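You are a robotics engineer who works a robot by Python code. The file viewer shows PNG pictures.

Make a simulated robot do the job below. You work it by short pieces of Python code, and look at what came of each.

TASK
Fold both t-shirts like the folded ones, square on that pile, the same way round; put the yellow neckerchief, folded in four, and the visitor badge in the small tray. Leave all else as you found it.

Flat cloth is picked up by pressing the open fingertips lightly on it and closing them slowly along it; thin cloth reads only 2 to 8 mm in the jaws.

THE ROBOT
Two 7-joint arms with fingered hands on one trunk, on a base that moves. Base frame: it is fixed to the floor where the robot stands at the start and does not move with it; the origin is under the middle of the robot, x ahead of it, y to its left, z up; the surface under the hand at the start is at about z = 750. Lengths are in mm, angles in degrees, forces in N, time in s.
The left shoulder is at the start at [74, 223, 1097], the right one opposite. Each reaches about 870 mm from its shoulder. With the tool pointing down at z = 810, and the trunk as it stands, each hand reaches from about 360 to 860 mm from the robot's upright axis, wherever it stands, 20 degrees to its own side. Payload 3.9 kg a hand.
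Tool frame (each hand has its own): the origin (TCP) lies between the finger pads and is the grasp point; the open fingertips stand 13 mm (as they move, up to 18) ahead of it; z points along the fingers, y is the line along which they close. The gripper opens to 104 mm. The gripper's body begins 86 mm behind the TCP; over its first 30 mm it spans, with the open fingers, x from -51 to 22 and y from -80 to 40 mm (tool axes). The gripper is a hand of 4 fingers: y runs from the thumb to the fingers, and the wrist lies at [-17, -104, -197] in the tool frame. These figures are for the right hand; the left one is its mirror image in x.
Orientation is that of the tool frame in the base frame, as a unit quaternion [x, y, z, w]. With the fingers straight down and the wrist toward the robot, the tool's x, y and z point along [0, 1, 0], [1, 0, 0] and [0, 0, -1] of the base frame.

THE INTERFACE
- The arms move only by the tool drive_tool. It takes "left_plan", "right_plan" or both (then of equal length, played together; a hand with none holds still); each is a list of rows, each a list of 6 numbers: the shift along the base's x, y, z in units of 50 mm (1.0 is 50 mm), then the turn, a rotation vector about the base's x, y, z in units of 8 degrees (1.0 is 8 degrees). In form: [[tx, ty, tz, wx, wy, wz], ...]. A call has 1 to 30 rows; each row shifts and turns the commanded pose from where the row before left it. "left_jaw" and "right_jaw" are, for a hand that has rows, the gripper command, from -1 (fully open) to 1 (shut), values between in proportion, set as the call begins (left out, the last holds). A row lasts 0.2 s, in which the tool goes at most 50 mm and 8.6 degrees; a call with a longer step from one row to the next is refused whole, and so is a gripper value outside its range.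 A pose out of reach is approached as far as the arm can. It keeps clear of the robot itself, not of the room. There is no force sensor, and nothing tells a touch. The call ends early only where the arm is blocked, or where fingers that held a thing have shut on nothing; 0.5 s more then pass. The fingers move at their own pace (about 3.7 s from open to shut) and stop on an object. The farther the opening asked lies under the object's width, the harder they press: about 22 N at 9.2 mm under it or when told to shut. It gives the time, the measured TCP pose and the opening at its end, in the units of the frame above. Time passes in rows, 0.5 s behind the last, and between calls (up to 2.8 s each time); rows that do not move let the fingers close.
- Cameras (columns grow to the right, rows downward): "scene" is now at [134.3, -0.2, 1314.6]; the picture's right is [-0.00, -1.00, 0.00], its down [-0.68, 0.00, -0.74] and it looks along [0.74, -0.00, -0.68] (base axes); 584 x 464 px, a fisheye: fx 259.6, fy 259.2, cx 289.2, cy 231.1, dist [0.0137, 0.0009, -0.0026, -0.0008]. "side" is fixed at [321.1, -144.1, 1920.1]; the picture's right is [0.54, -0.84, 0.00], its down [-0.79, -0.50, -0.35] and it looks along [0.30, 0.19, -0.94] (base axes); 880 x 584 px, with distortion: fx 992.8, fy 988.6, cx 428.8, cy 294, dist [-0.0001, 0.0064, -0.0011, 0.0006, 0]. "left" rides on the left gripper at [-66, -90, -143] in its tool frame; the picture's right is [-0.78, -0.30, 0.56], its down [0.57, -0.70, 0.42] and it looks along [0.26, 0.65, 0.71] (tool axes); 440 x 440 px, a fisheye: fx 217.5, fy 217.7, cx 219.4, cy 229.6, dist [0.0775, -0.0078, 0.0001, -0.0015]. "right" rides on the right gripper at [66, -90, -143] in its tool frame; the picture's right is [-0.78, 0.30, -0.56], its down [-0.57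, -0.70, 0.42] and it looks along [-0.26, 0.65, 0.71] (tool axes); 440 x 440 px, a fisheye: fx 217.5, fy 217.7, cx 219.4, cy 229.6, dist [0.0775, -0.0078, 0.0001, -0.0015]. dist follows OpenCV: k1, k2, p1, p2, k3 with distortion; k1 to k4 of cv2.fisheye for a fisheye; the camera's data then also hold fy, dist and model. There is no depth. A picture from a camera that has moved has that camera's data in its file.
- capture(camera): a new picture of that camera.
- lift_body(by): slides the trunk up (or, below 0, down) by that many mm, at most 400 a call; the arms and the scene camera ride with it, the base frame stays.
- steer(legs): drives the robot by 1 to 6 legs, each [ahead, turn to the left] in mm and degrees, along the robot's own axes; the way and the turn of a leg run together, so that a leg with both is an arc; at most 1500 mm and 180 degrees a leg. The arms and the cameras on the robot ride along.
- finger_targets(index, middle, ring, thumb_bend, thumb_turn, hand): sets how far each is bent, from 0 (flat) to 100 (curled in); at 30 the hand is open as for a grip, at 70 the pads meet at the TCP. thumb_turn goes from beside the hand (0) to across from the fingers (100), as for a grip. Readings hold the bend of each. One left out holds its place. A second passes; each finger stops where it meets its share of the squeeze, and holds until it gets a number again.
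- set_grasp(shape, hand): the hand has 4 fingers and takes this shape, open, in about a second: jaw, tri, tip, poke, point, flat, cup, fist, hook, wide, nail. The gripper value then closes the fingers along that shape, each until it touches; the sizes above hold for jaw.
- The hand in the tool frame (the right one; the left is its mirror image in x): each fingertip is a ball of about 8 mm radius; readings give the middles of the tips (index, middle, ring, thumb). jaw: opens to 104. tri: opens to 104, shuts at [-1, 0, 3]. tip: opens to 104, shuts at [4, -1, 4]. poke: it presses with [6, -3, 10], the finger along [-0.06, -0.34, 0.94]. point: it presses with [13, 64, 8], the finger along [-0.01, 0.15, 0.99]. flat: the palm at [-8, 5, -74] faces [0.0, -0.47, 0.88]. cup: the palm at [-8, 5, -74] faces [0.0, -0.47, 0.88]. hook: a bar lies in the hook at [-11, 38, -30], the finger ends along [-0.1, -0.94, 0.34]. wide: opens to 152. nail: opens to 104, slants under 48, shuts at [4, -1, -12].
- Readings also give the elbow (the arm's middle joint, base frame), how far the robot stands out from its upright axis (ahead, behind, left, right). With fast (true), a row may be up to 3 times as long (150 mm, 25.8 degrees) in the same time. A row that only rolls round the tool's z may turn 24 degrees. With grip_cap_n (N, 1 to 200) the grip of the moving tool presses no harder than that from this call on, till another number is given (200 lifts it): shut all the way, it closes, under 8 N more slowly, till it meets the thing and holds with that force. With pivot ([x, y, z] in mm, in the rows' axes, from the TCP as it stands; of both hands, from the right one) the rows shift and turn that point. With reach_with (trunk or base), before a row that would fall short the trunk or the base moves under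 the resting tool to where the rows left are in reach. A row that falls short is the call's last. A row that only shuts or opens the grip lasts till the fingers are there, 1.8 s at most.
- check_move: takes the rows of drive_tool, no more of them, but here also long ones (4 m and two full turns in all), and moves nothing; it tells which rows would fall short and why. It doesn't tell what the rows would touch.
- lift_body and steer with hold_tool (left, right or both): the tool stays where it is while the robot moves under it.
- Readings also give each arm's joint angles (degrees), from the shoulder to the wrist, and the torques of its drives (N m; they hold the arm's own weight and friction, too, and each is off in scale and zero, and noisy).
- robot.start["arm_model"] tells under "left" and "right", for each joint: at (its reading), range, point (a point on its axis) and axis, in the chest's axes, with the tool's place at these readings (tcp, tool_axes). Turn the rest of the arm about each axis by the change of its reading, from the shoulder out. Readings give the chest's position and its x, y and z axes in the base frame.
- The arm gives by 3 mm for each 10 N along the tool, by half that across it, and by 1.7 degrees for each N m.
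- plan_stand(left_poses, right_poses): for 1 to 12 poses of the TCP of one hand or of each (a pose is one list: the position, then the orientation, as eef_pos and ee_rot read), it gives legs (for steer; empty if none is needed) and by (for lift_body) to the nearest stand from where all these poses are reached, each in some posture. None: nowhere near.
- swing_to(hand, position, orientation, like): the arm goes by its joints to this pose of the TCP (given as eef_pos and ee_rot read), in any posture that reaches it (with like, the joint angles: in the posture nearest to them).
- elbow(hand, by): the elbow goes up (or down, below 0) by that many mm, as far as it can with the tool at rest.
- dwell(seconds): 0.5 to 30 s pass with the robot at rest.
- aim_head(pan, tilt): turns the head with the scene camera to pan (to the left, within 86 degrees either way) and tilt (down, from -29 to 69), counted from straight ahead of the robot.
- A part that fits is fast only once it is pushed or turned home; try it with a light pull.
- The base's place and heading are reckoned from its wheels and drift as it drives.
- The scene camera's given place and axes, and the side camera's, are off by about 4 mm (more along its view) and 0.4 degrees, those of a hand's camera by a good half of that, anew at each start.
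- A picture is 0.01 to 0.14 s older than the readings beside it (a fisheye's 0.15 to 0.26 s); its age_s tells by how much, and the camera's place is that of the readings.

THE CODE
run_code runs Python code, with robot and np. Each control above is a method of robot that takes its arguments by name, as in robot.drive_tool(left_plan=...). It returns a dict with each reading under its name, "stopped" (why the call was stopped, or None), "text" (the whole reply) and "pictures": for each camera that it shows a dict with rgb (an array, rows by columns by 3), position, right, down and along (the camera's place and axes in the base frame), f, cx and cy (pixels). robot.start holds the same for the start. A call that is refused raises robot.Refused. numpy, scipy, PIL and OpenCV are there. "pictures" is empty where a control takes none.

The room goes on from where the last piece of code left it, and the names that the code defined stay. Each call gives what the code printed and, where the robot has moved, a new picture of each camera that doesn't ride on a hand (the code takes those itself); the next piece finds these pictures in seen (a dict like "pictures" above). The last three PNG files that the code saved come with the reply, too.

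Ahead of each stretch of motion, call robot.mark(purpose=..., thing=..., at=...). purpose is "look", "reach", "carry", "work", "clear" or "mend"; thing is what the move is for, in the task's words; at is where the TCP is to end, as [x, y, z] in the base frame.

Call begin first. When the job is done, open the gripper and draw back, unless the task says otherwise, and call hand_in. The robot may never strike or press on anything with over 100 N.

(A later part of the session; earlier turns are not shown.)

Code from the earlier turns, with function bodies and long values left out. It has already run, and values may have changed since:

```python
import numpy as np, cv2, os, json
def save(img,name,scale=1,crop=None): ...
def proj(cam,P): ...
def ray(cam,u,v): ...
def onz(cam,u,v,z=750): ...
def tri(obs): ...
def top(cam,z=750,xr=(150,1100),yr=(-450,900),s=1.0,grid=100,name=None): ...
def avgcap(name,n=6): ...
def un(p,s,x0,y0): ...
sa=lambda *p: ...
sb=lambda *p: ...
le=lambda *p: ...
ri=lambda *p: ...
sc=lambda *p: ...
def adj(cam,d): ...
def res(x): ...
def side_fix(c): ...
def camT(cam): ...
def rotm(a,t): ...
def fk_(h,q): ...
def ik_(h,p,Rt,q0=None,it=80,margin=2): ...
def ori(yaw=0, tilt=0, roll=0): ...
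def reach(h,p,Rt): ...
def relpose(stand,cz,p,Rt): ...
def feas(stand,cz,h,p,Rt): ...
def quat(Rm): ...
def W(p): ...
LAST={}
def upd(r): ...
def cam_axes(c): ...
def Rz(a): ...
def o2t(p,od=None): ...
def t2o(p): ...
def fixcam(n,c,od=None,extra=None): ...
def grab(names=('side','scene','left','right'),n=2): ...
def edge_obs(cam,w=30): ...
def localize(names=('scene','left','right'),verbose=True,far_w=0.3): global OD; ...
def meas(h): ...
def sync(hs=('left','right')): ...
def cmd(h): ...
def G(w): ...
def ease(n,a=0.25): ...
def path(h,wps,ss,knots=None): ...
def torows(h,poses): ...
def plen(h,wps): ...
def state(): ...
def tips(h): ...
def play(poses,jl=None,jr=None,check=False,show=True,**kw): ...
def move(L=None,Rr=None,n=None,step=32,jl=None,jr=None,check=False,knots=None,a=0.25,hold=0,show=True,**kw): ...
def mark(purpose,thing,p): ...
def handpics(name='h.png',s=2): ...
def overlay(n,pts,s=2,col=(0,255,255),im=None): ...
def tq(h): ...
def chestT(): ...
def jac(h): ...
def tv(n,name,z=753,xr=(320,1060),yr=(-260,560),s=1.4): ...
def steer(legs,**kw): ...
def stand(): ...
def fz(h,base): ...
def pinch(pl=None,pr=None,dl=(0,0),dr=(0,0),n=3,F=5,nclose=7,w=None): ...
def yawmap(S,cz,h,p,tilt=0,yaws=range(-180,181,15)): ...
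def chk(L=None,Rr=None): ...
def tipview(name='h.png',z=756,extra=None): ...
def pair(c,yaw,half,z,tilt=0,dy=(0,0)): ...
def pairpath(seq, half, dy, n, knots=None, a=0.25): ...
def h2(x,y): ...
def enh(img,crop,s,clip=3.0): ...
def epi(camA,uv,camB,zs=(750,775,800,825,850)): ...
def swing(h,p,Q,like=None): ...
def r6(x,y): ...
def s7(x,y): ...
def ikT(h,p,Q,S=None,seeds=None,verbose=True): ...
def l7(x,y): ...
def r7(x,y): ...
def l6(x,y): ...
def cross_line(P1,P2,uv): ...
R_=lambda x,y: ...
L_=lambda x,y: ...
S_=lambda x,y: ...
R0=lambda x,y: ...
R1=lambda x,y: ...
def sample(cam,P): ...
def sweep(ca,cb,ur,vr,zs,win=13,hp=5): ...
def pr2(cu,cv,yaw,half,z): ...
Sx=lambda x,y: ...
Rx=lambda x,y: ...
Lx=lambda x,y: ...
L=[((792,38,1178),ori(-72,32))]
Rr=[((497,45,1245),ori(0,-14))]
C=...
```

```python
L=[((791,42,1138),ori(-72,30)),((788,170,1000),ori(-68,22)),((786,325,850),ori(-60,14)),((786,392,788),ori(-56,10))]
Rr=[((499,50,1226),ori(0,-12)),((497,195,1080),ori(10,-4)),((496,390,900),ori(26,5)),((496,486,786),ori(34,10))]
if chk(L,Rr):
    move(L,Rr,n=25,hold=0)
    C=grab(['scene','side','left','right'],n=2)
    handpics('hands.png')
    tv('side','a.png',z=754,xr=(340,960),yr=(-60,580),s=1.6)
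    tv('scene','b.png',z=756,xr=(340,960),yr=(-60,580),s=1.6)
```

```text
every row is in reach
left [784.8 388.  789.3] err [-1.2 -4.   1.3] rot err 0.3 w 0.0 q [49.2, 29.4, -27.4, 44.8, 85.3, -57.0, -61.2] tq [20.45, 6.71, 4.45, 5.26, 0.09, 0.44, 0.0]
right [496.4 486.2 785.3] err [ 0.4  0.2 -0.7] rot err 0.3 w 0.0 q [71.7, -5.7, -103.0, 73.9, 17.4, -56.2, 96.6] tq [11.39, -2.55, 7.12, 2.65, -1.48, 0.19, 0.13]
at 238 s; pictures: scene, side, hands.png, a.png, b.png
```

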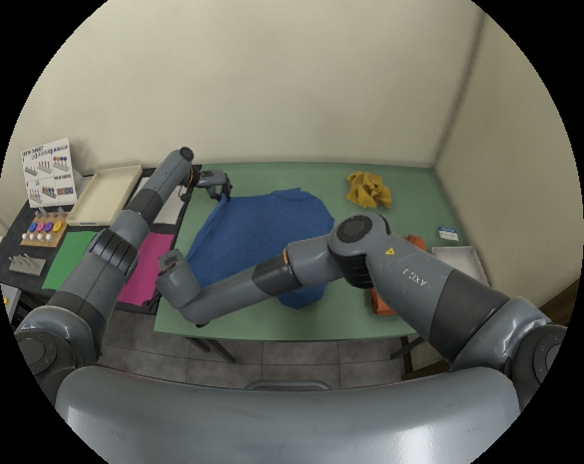

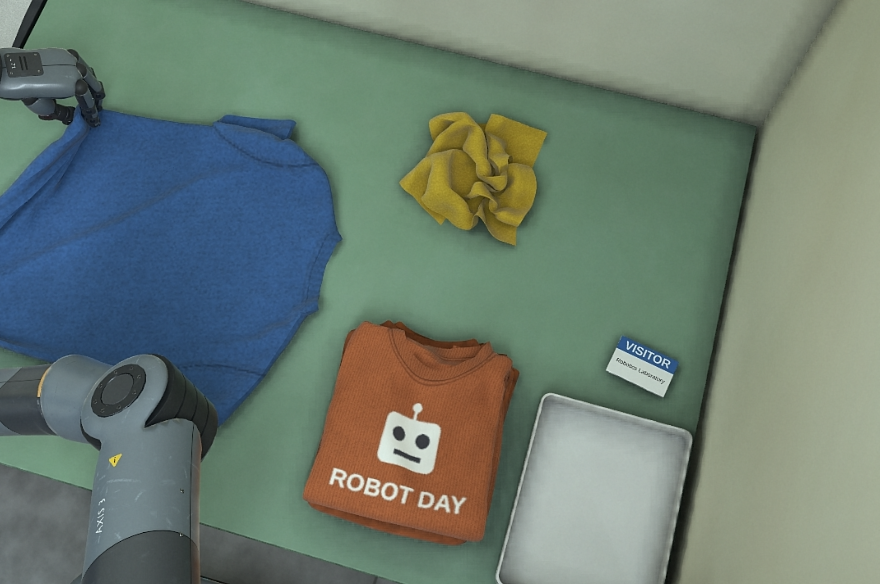

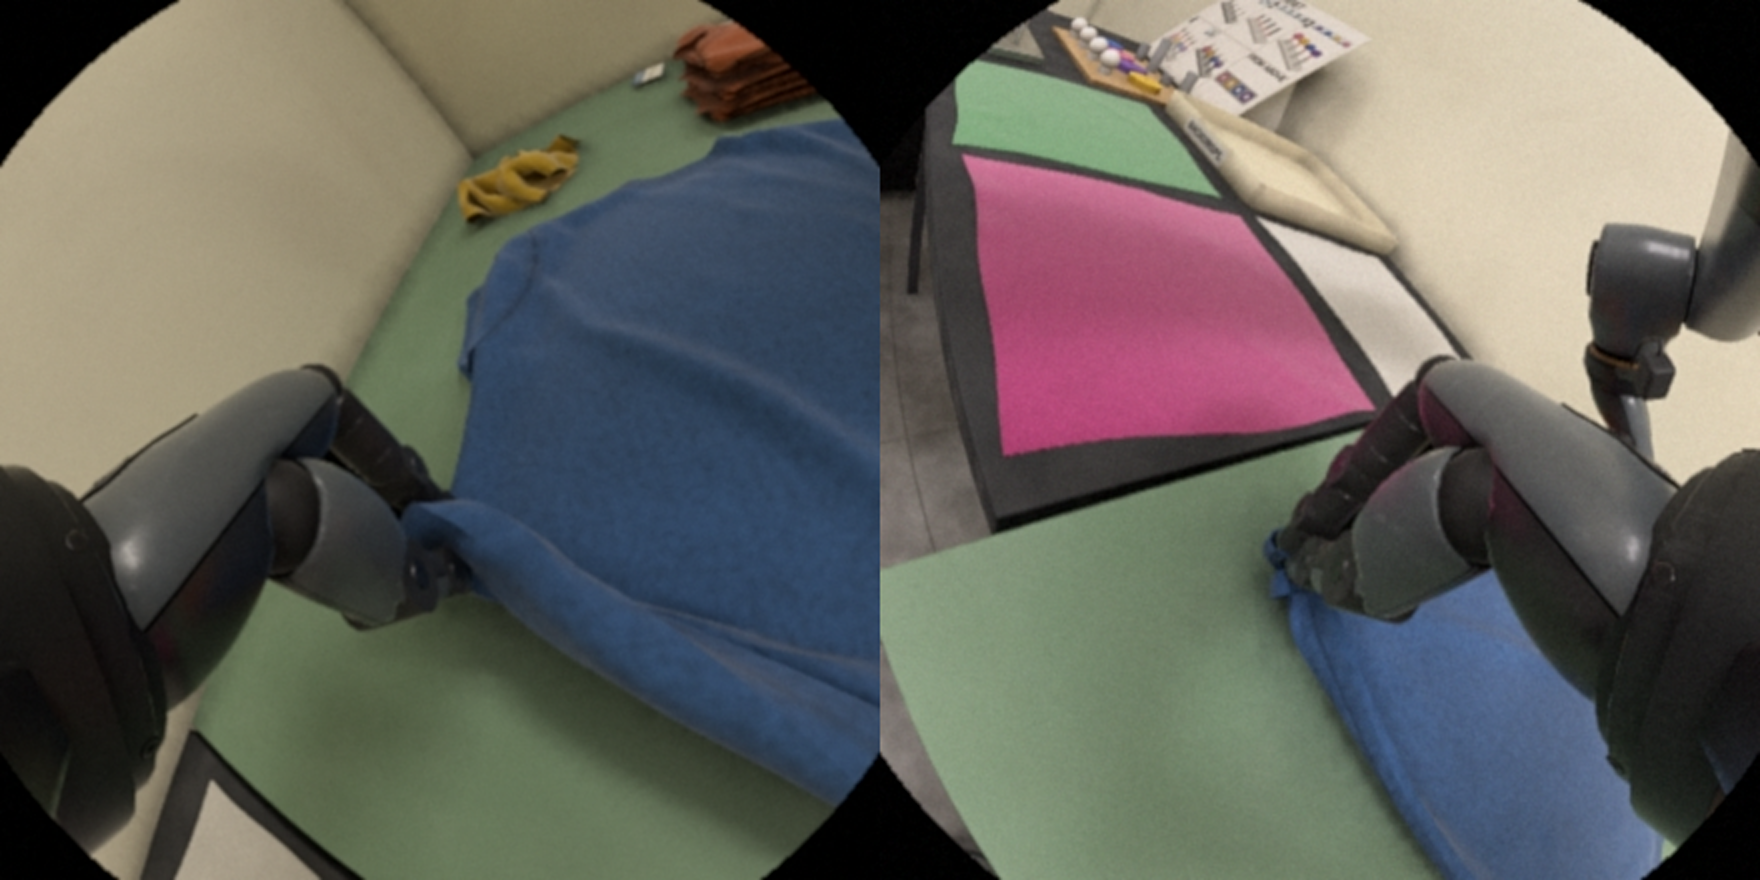

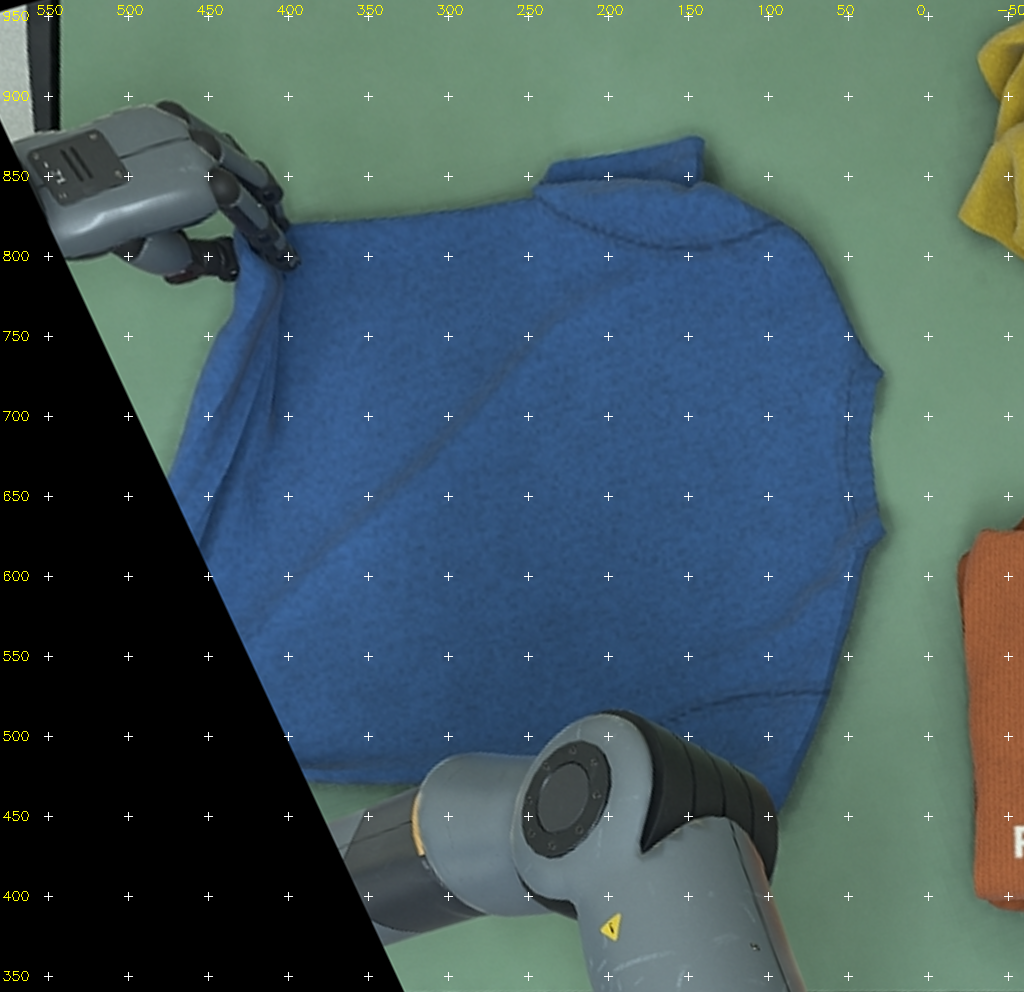

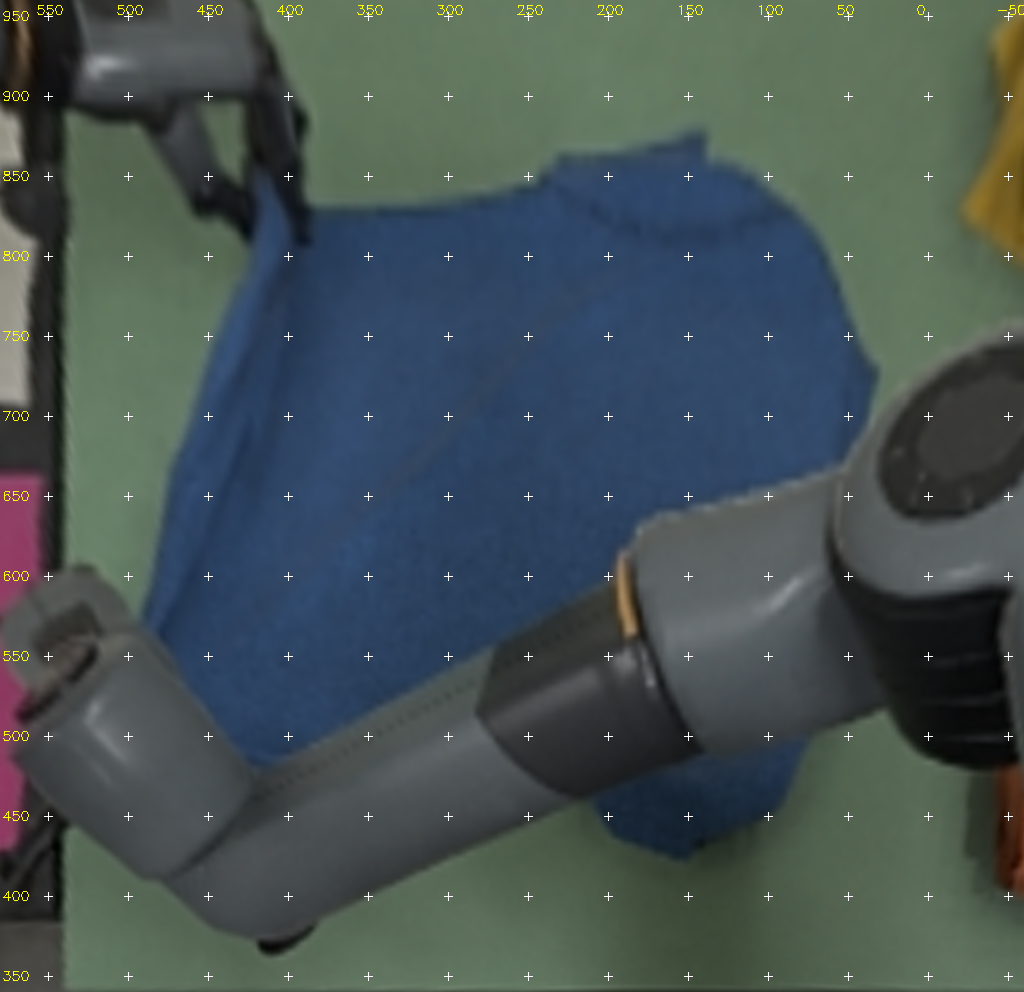

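```python
mark('clear','blue t-shirt',(786,420,850))
L=[((788,394,786),ori(-56,10)),((792,402,786),ori(-56,10)),((796,420,840),ori(-45,10))]
Rr=[((495,488,784),ori(34,10)),((492,494,784),ori(34,10)),((488,490,840),ori(34,10))]
move(L[:2],Rr[:2],n=6,jl=G(44),jr=G(44),show=False)
mark('reach','blue t-shirt, near sleeve and hem corner',(430,120,900))
L=[((796,420,840),ori(-45,10)),((720,480,900),ori(-20,10)),((600,520,920),ori(0,10))]
Rr=[((488,480,845),ori(32,10)),((460,280,915),ori(15,8)),((430,70,920),ori(0,5))]
if chk(L,Rr):
    move(L,Rr,n=13,jl=G(36),jr=G(36))
C=grab(['scene','side','left','right'],n=3)
handpics('hands.png')
tv('side','a.png',z=754,xr=(340,960),yr=(-60,580),s=1.6)
tv('scene','b.png',z=756,xr=(340,960),yr=(-60,580),s=1.6)
```

```text
right hand would fall short: row 3 (row 3: the arm would meet the robot's body; short by 46.0 mm and 3.0 degrees; the last pose is in reach with the trunk moved by -100.0 mm; with reach_with the robot looks for a place from which the rows are in reach)
at 240 s; pictures: scene, side, hands.png, a.png, b.png
```

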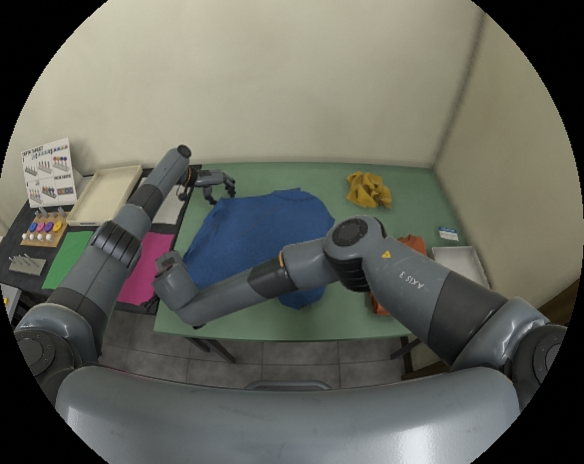

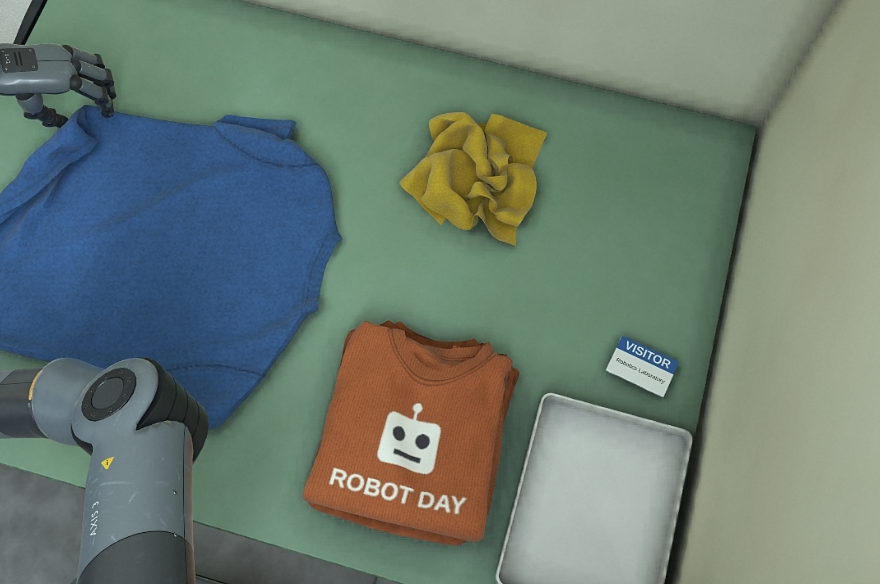

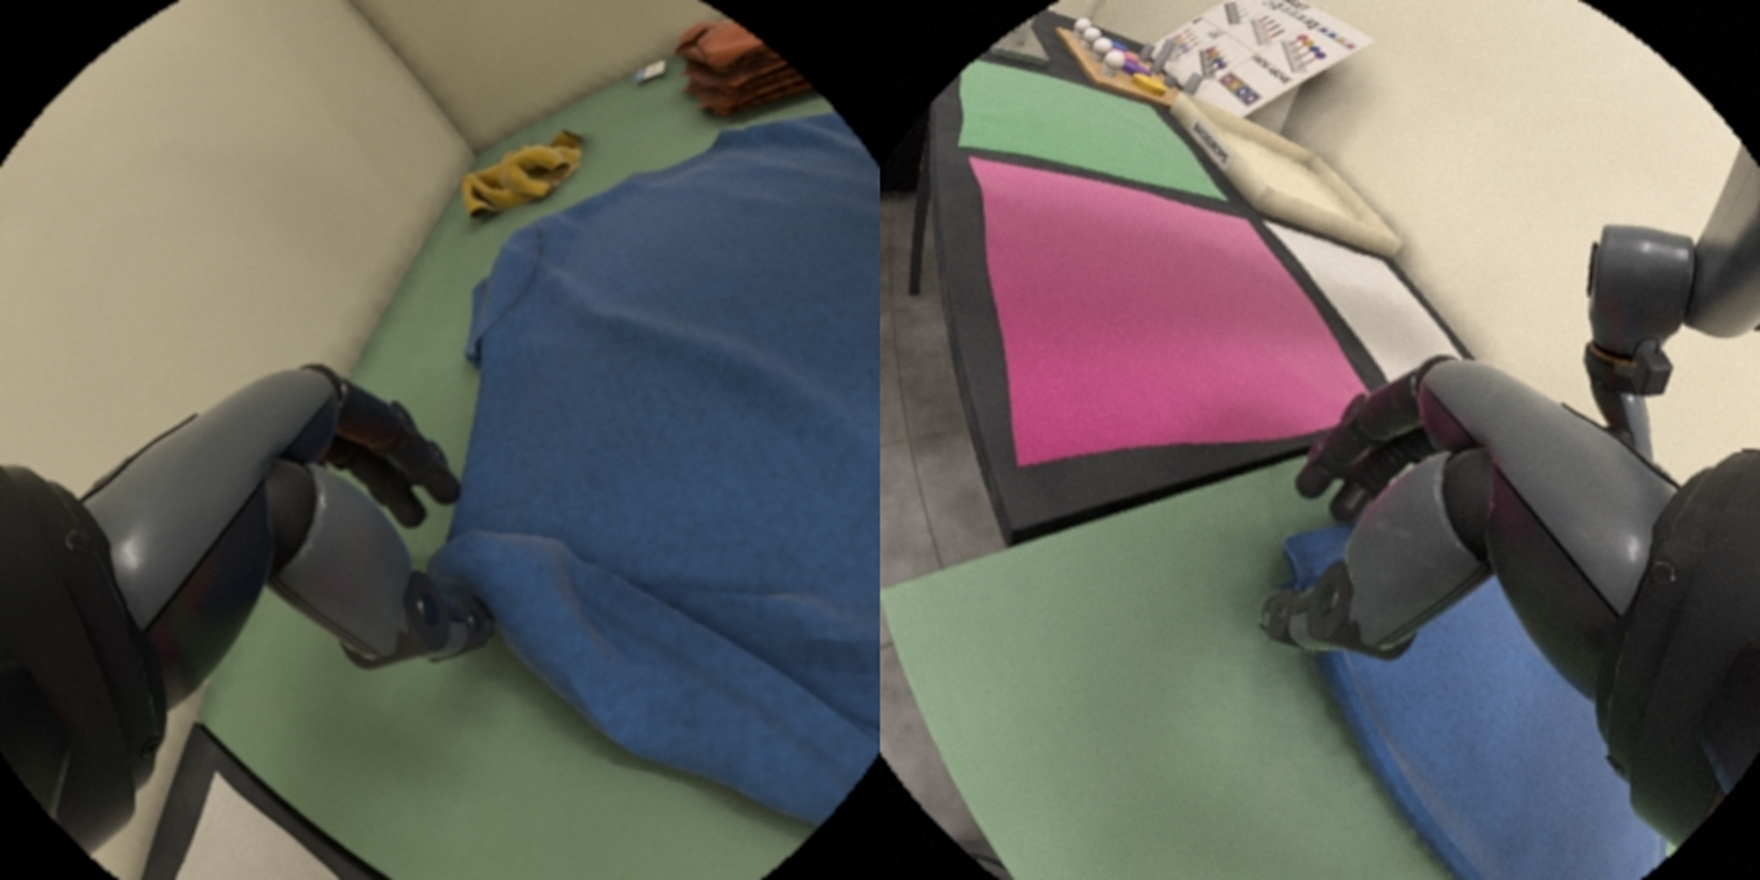

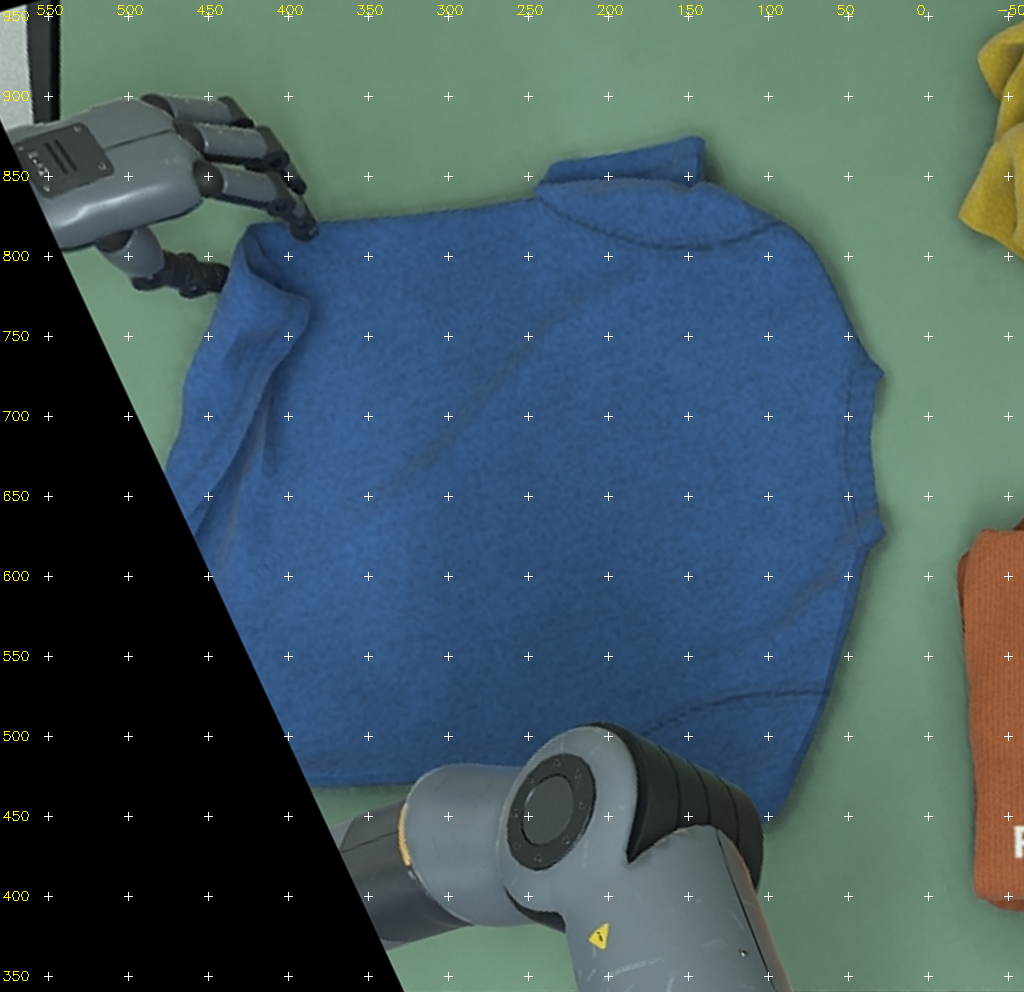

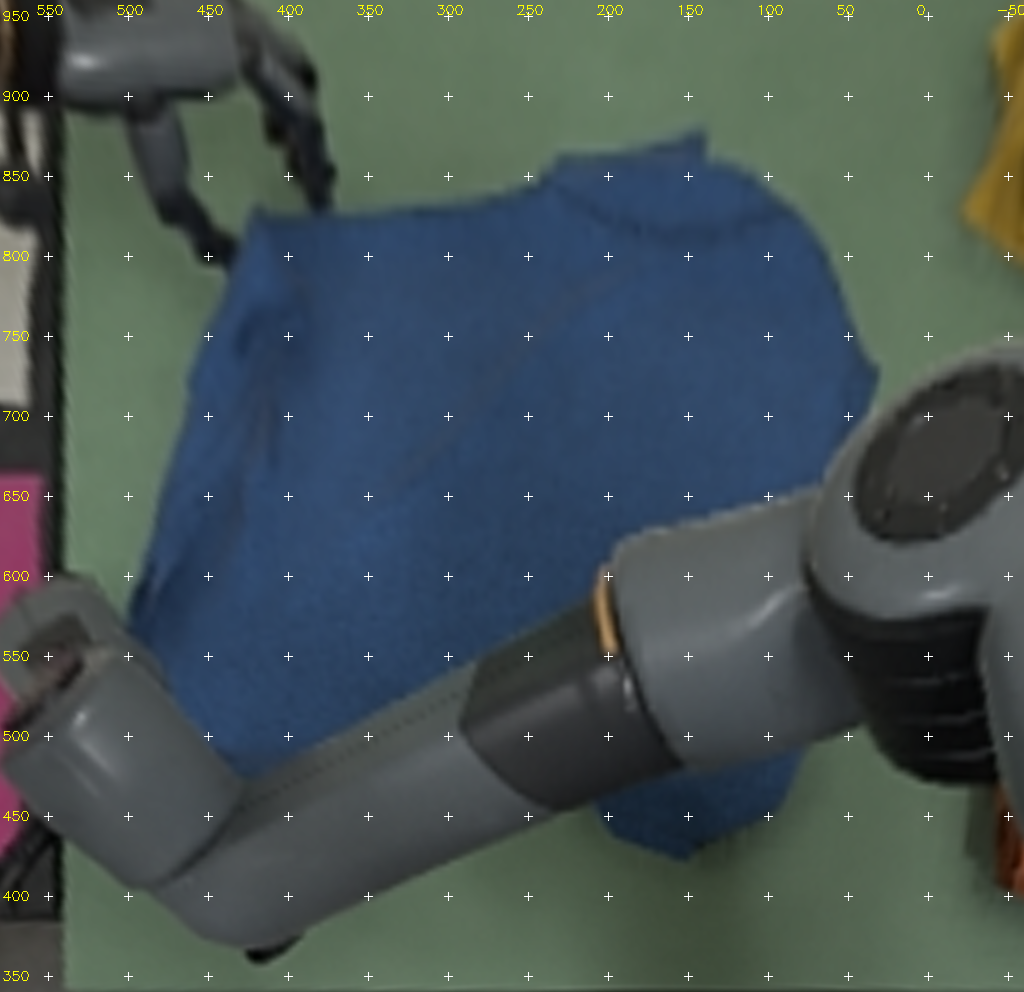

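```python
C=grab(['scene','side','left','right'],n=6)
save(enh(C['left']['rgb'],(190,230,440,440),5),'l.png')
save(enh(C['side']['rgb'],(0,80,160,260),6),'s.png')
save(enh(C['scene']['rgb'],(170,175,270,275),10),'sc.png')
state()
print({k:v for k,v in LAST.items() if 'elbow' in k})
for Rr in ([((488,480,845),ori(32,10)),((480,280,900),ori(20,5)),((460,110,880),ori(10,0))],
           [((488,480,845),ori(32,10)),((500,280,900),ori(30,0)),((450,130,850),ori(20,0))],
           [((488,480,845),ori(32,10)),((500,280,900),ori(30,0)),((450,130,850),ori(0,0)),((440,140,765),ori(0,0))],
           [((488,480,845),ori(32,10)),((540,280,900),ori(20,0)),((520,60,900),ori(0,0)),((440,140,765),ori(0,0))]):
    chk(None,Rr)
```

```text
left [790.5 399.1 786.1] err [-1.5 -2.9  0.1] rot err 0.3 w 43.9 q [52.8, 27.9, -26.4, 36.4, 87.0, -58.0, -66.5] tq [20.67, 6.68, 3.89, 5.56, 0.17, 0.25, 0.02]
right [491.8 494.2 783.3] err [-0.2  0.2 -0.7] rot err 0.3 w 43.9 q [71.4, -7.5, -103.0, 72.0, 17.5, -56.1, 96.4] tq [11.05, -1.85, 7.2, 2.35, -1.44, -0.13, 0.05]
{'left_elbow': [233.0, 568.2, 1061.9], 'right_elbow': [346.1, 175.9, 1075.1]}
every row is in reach
every row is in reach
every row is in reach
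every row is in reach
at 240 s; pictures: scene, side, l.png, s.png, sc.png
```

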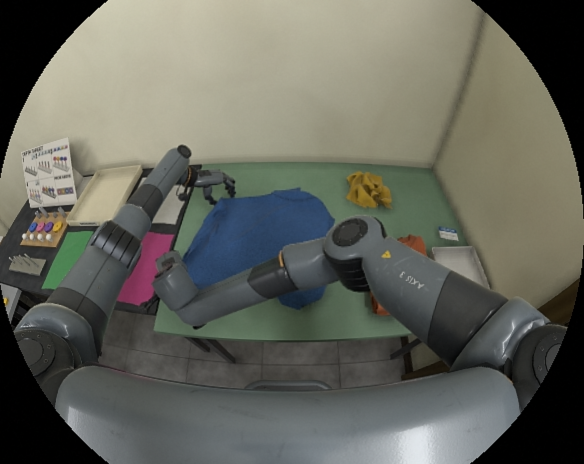

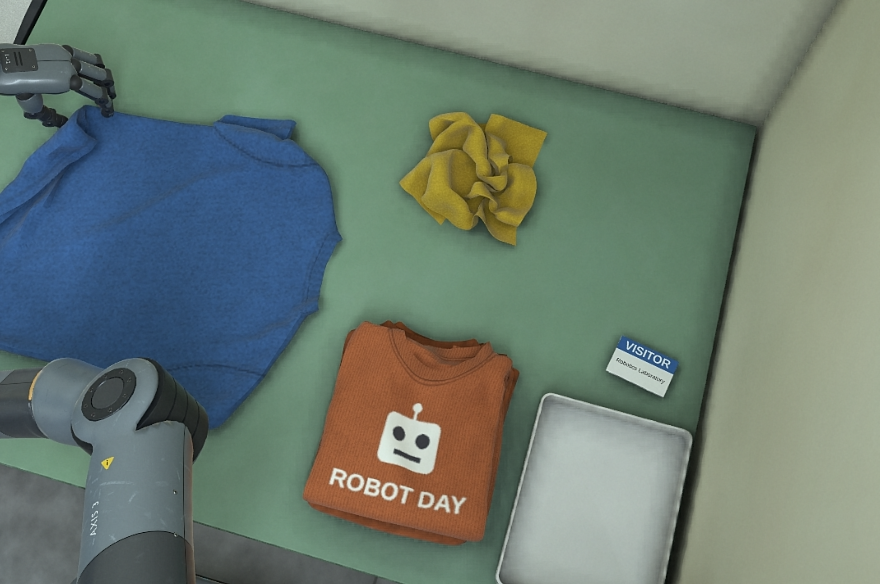

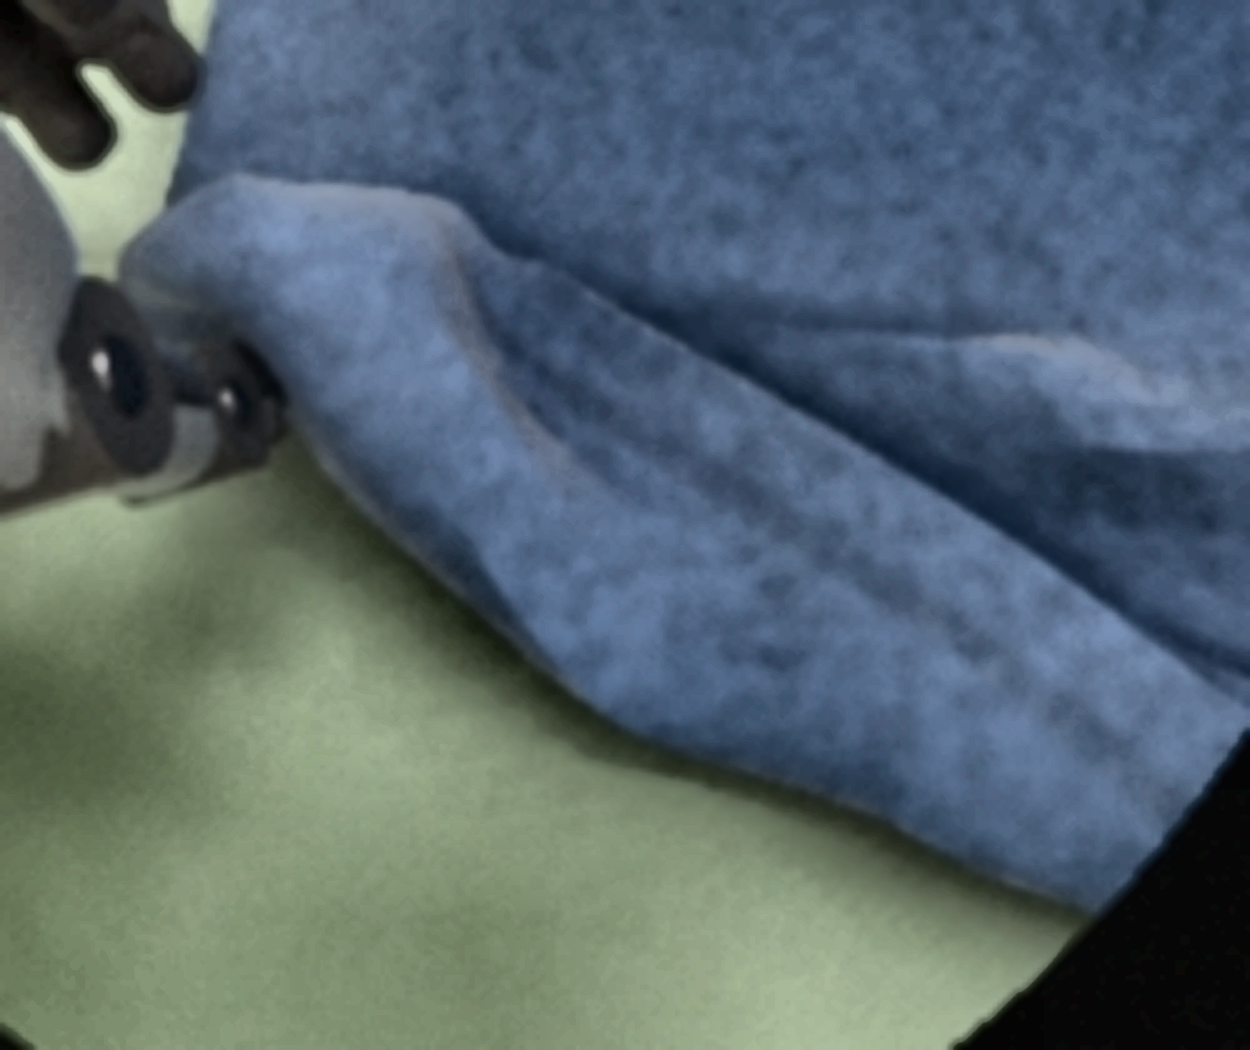

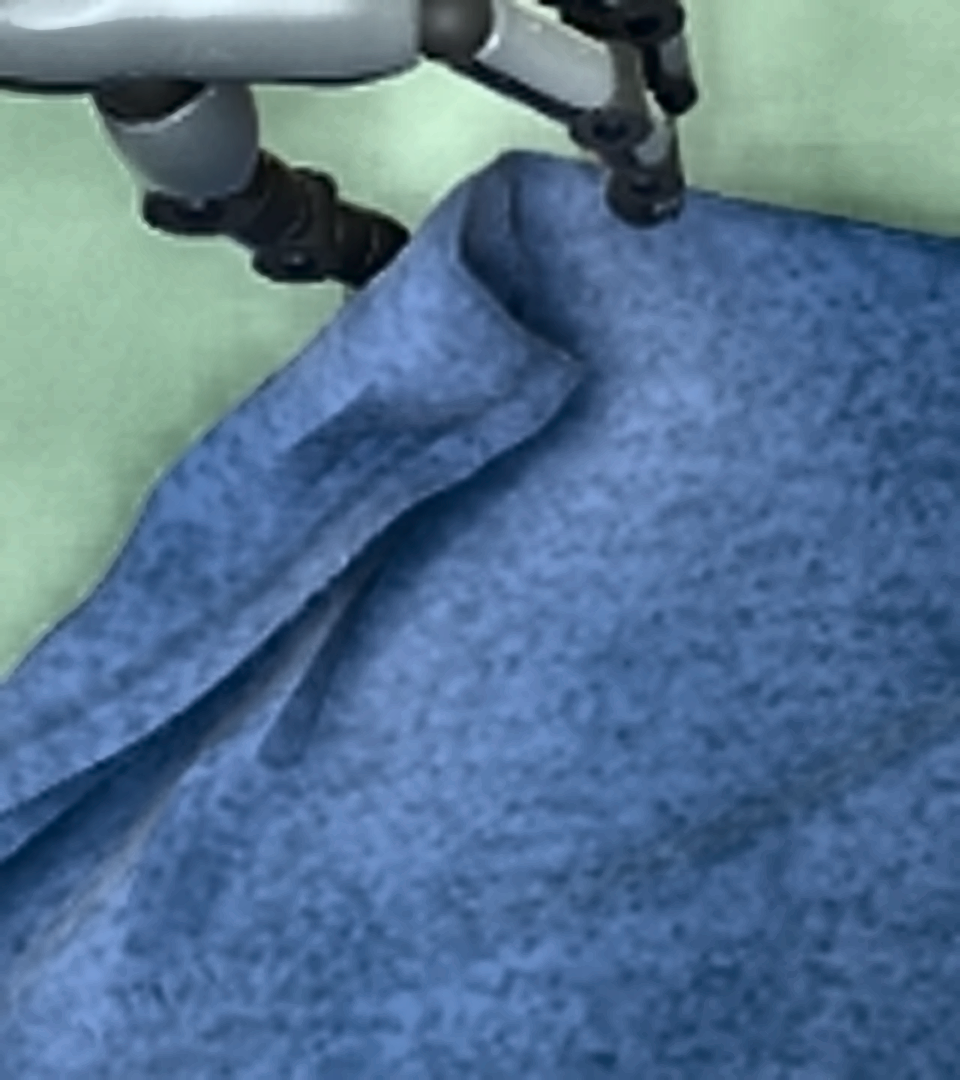

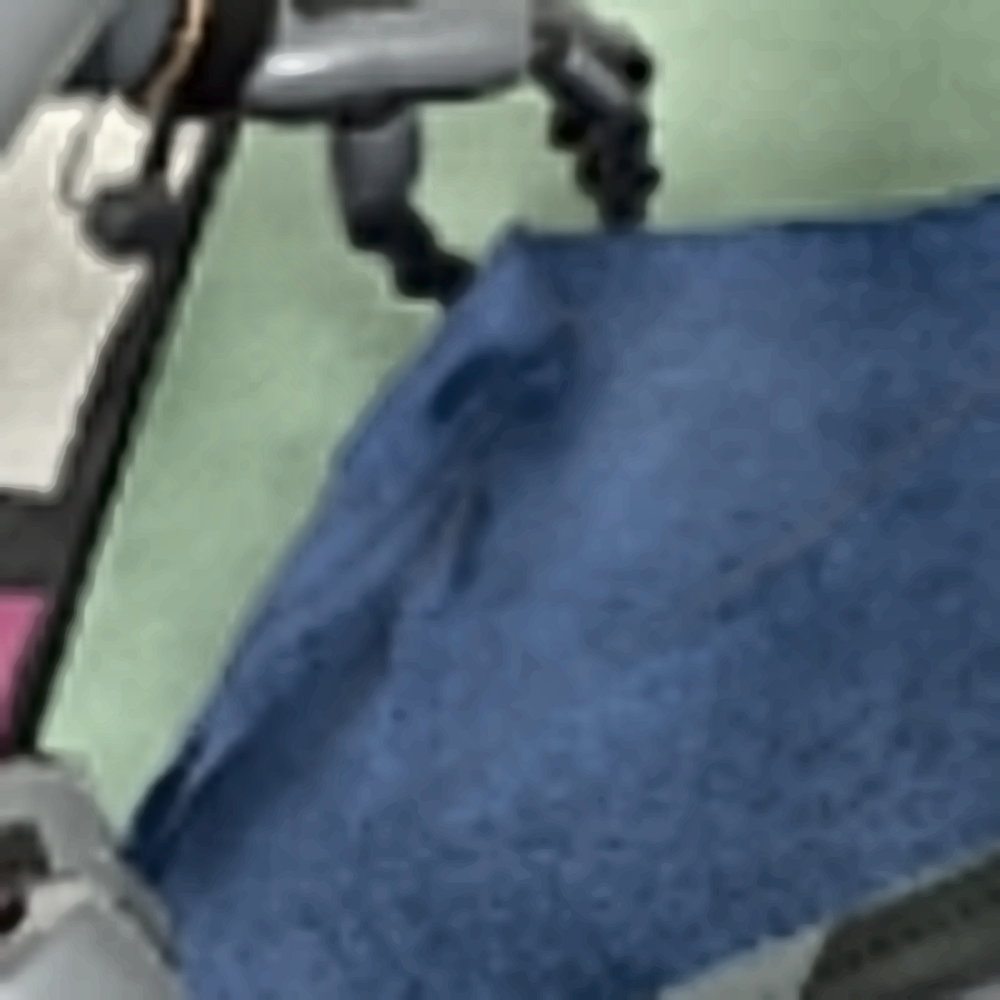

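```python
mark('work','blue t-shirt, smooth out the hem',(803,520,772))
L=[((792,402,812),ori(-54,10)),((776,378,826),ori(-52,8)),((764,364,795),ori(-50,6)),((766,378,773),ori(-48,6)),((784,450,771),ori(-36,6)),((801,516,770),ori(-22,8)),((798,520,815),ori(-15,10))]
Rr=[((490,492,815),ori(34,10)),((490,470,860),ori(32,10)),((505,400,900),ori(28,8)),((530,310,915),ori(22,6)),((570,210,920),ori(14,6)),((620,120,915),ori(8,8)),((660,90,900),ori(5,10))]
if chk(L,Rr):
    move(L,Rr,n=21,jl=G(14),jr=G(36),knots=[0,2.5,5,7,8.5,13,17.5,21])
    C=grab(['scene','side','left','right'],n=3)
    handpics('hands.png')
    tv('side','a.png',z=754,xr=(340,960),yr=(-60,580),s=1.6)
    tv('scene','b.png',z=756,xr=(340,960),yr=(-60,580),s=1.6)
```

```text
every row is in reach
Traceback (most recent call last):
  File "code88", line 5, in <module>
    move(L,Rr,n=21,jl=G(14),jr=G(36),knots=[0,2.5,5,7,8.5,13,17.5,21])
    ~~~~^^^^^^^^^^^^^^^^^^^^^^^^^^^^^^^^^^^^^^^^^^^^^^^^^^^^^^^^^^^^^^
  File "code13", line 58, in move
    return play({h:path(h,w[h],ss,knots) for h in w},jl,jr,check,show,**kw)
  File "code13", line 48, in play
    r=upd(robot.drive_tool(**a,**kw)); LAST['txt']=r['text']
          ~~~~~~~~~~~~~~~~^^^^^^^^^^
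Refused: row 8 steps farther than a row can; nothing moved
at 240 s; pictures: scene, side
```

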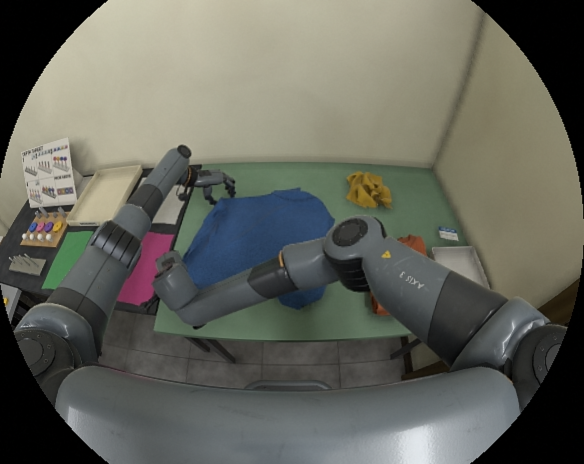

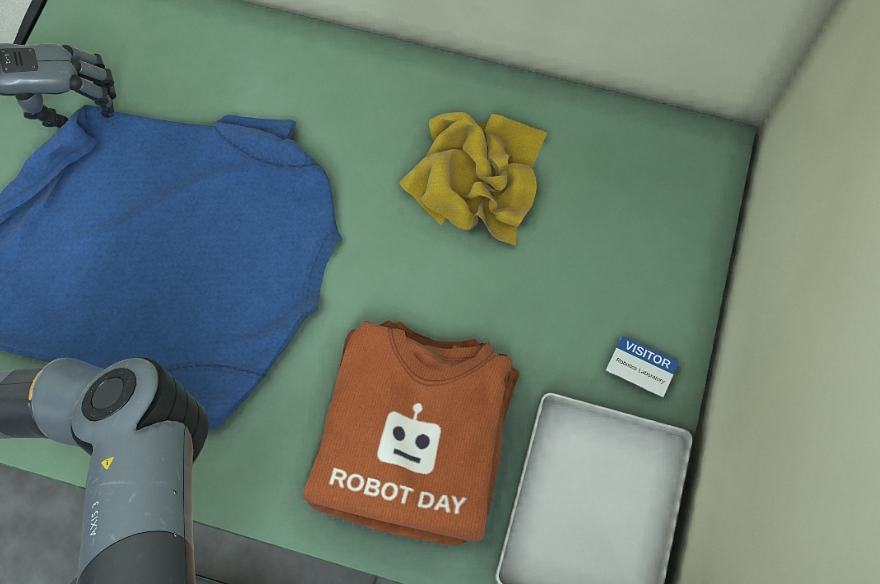

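```python
Rr=[((490,492,815),ori(34,10)),((492,465,860),ori(32,10)),((502,415,892),ori(29,8)),((512,375,905),ori(26,7)),((560,235,920),ori(16,6)),((620,125,915),ori(8,8)),((660,90,900),ori(5,10))]
if chk(L,Rr):
    move(L,Rr,n=22,jl=G(14),jr=G(36),knots=[0,2.5,5,7,8.5,13,17.5,21])
    C=grab(['scene','side','left','right'],n=3)
    handpics('hands.png')
    tv('side','a.png',z=754,xr=(340,960),yr=(-60,580),s=1.6)
    tv('scene','b.png',z=756,xr=(340,960),yr=(-60,580),s=1.6)
```

```text
every row is in reach
left [796.3 516.2 815.6] err [-1.7 -3.8  0.6] rot err 0.3 w 15.5 q [35.1, 42.0, -28.9, 67.1, 53.4, -40.0, -2.3] tq [17.6, 8.96, 6.46, 4.92, -0.68, 0.87, 0.01]
right [659.6  89.6 899.1] err [-0.4 -0.4 -0.9] rot err 0.2 w 34.9 q [66.5, 60.4, -88.4, 116.4, 21.2, -59.4, 92.3] tq [13.89, 4.53, 8.48, 2.59, -1.55, -0.01, 0.15]
at 244 s; pictures: scene, side, hands.png, a.png, b.png
```

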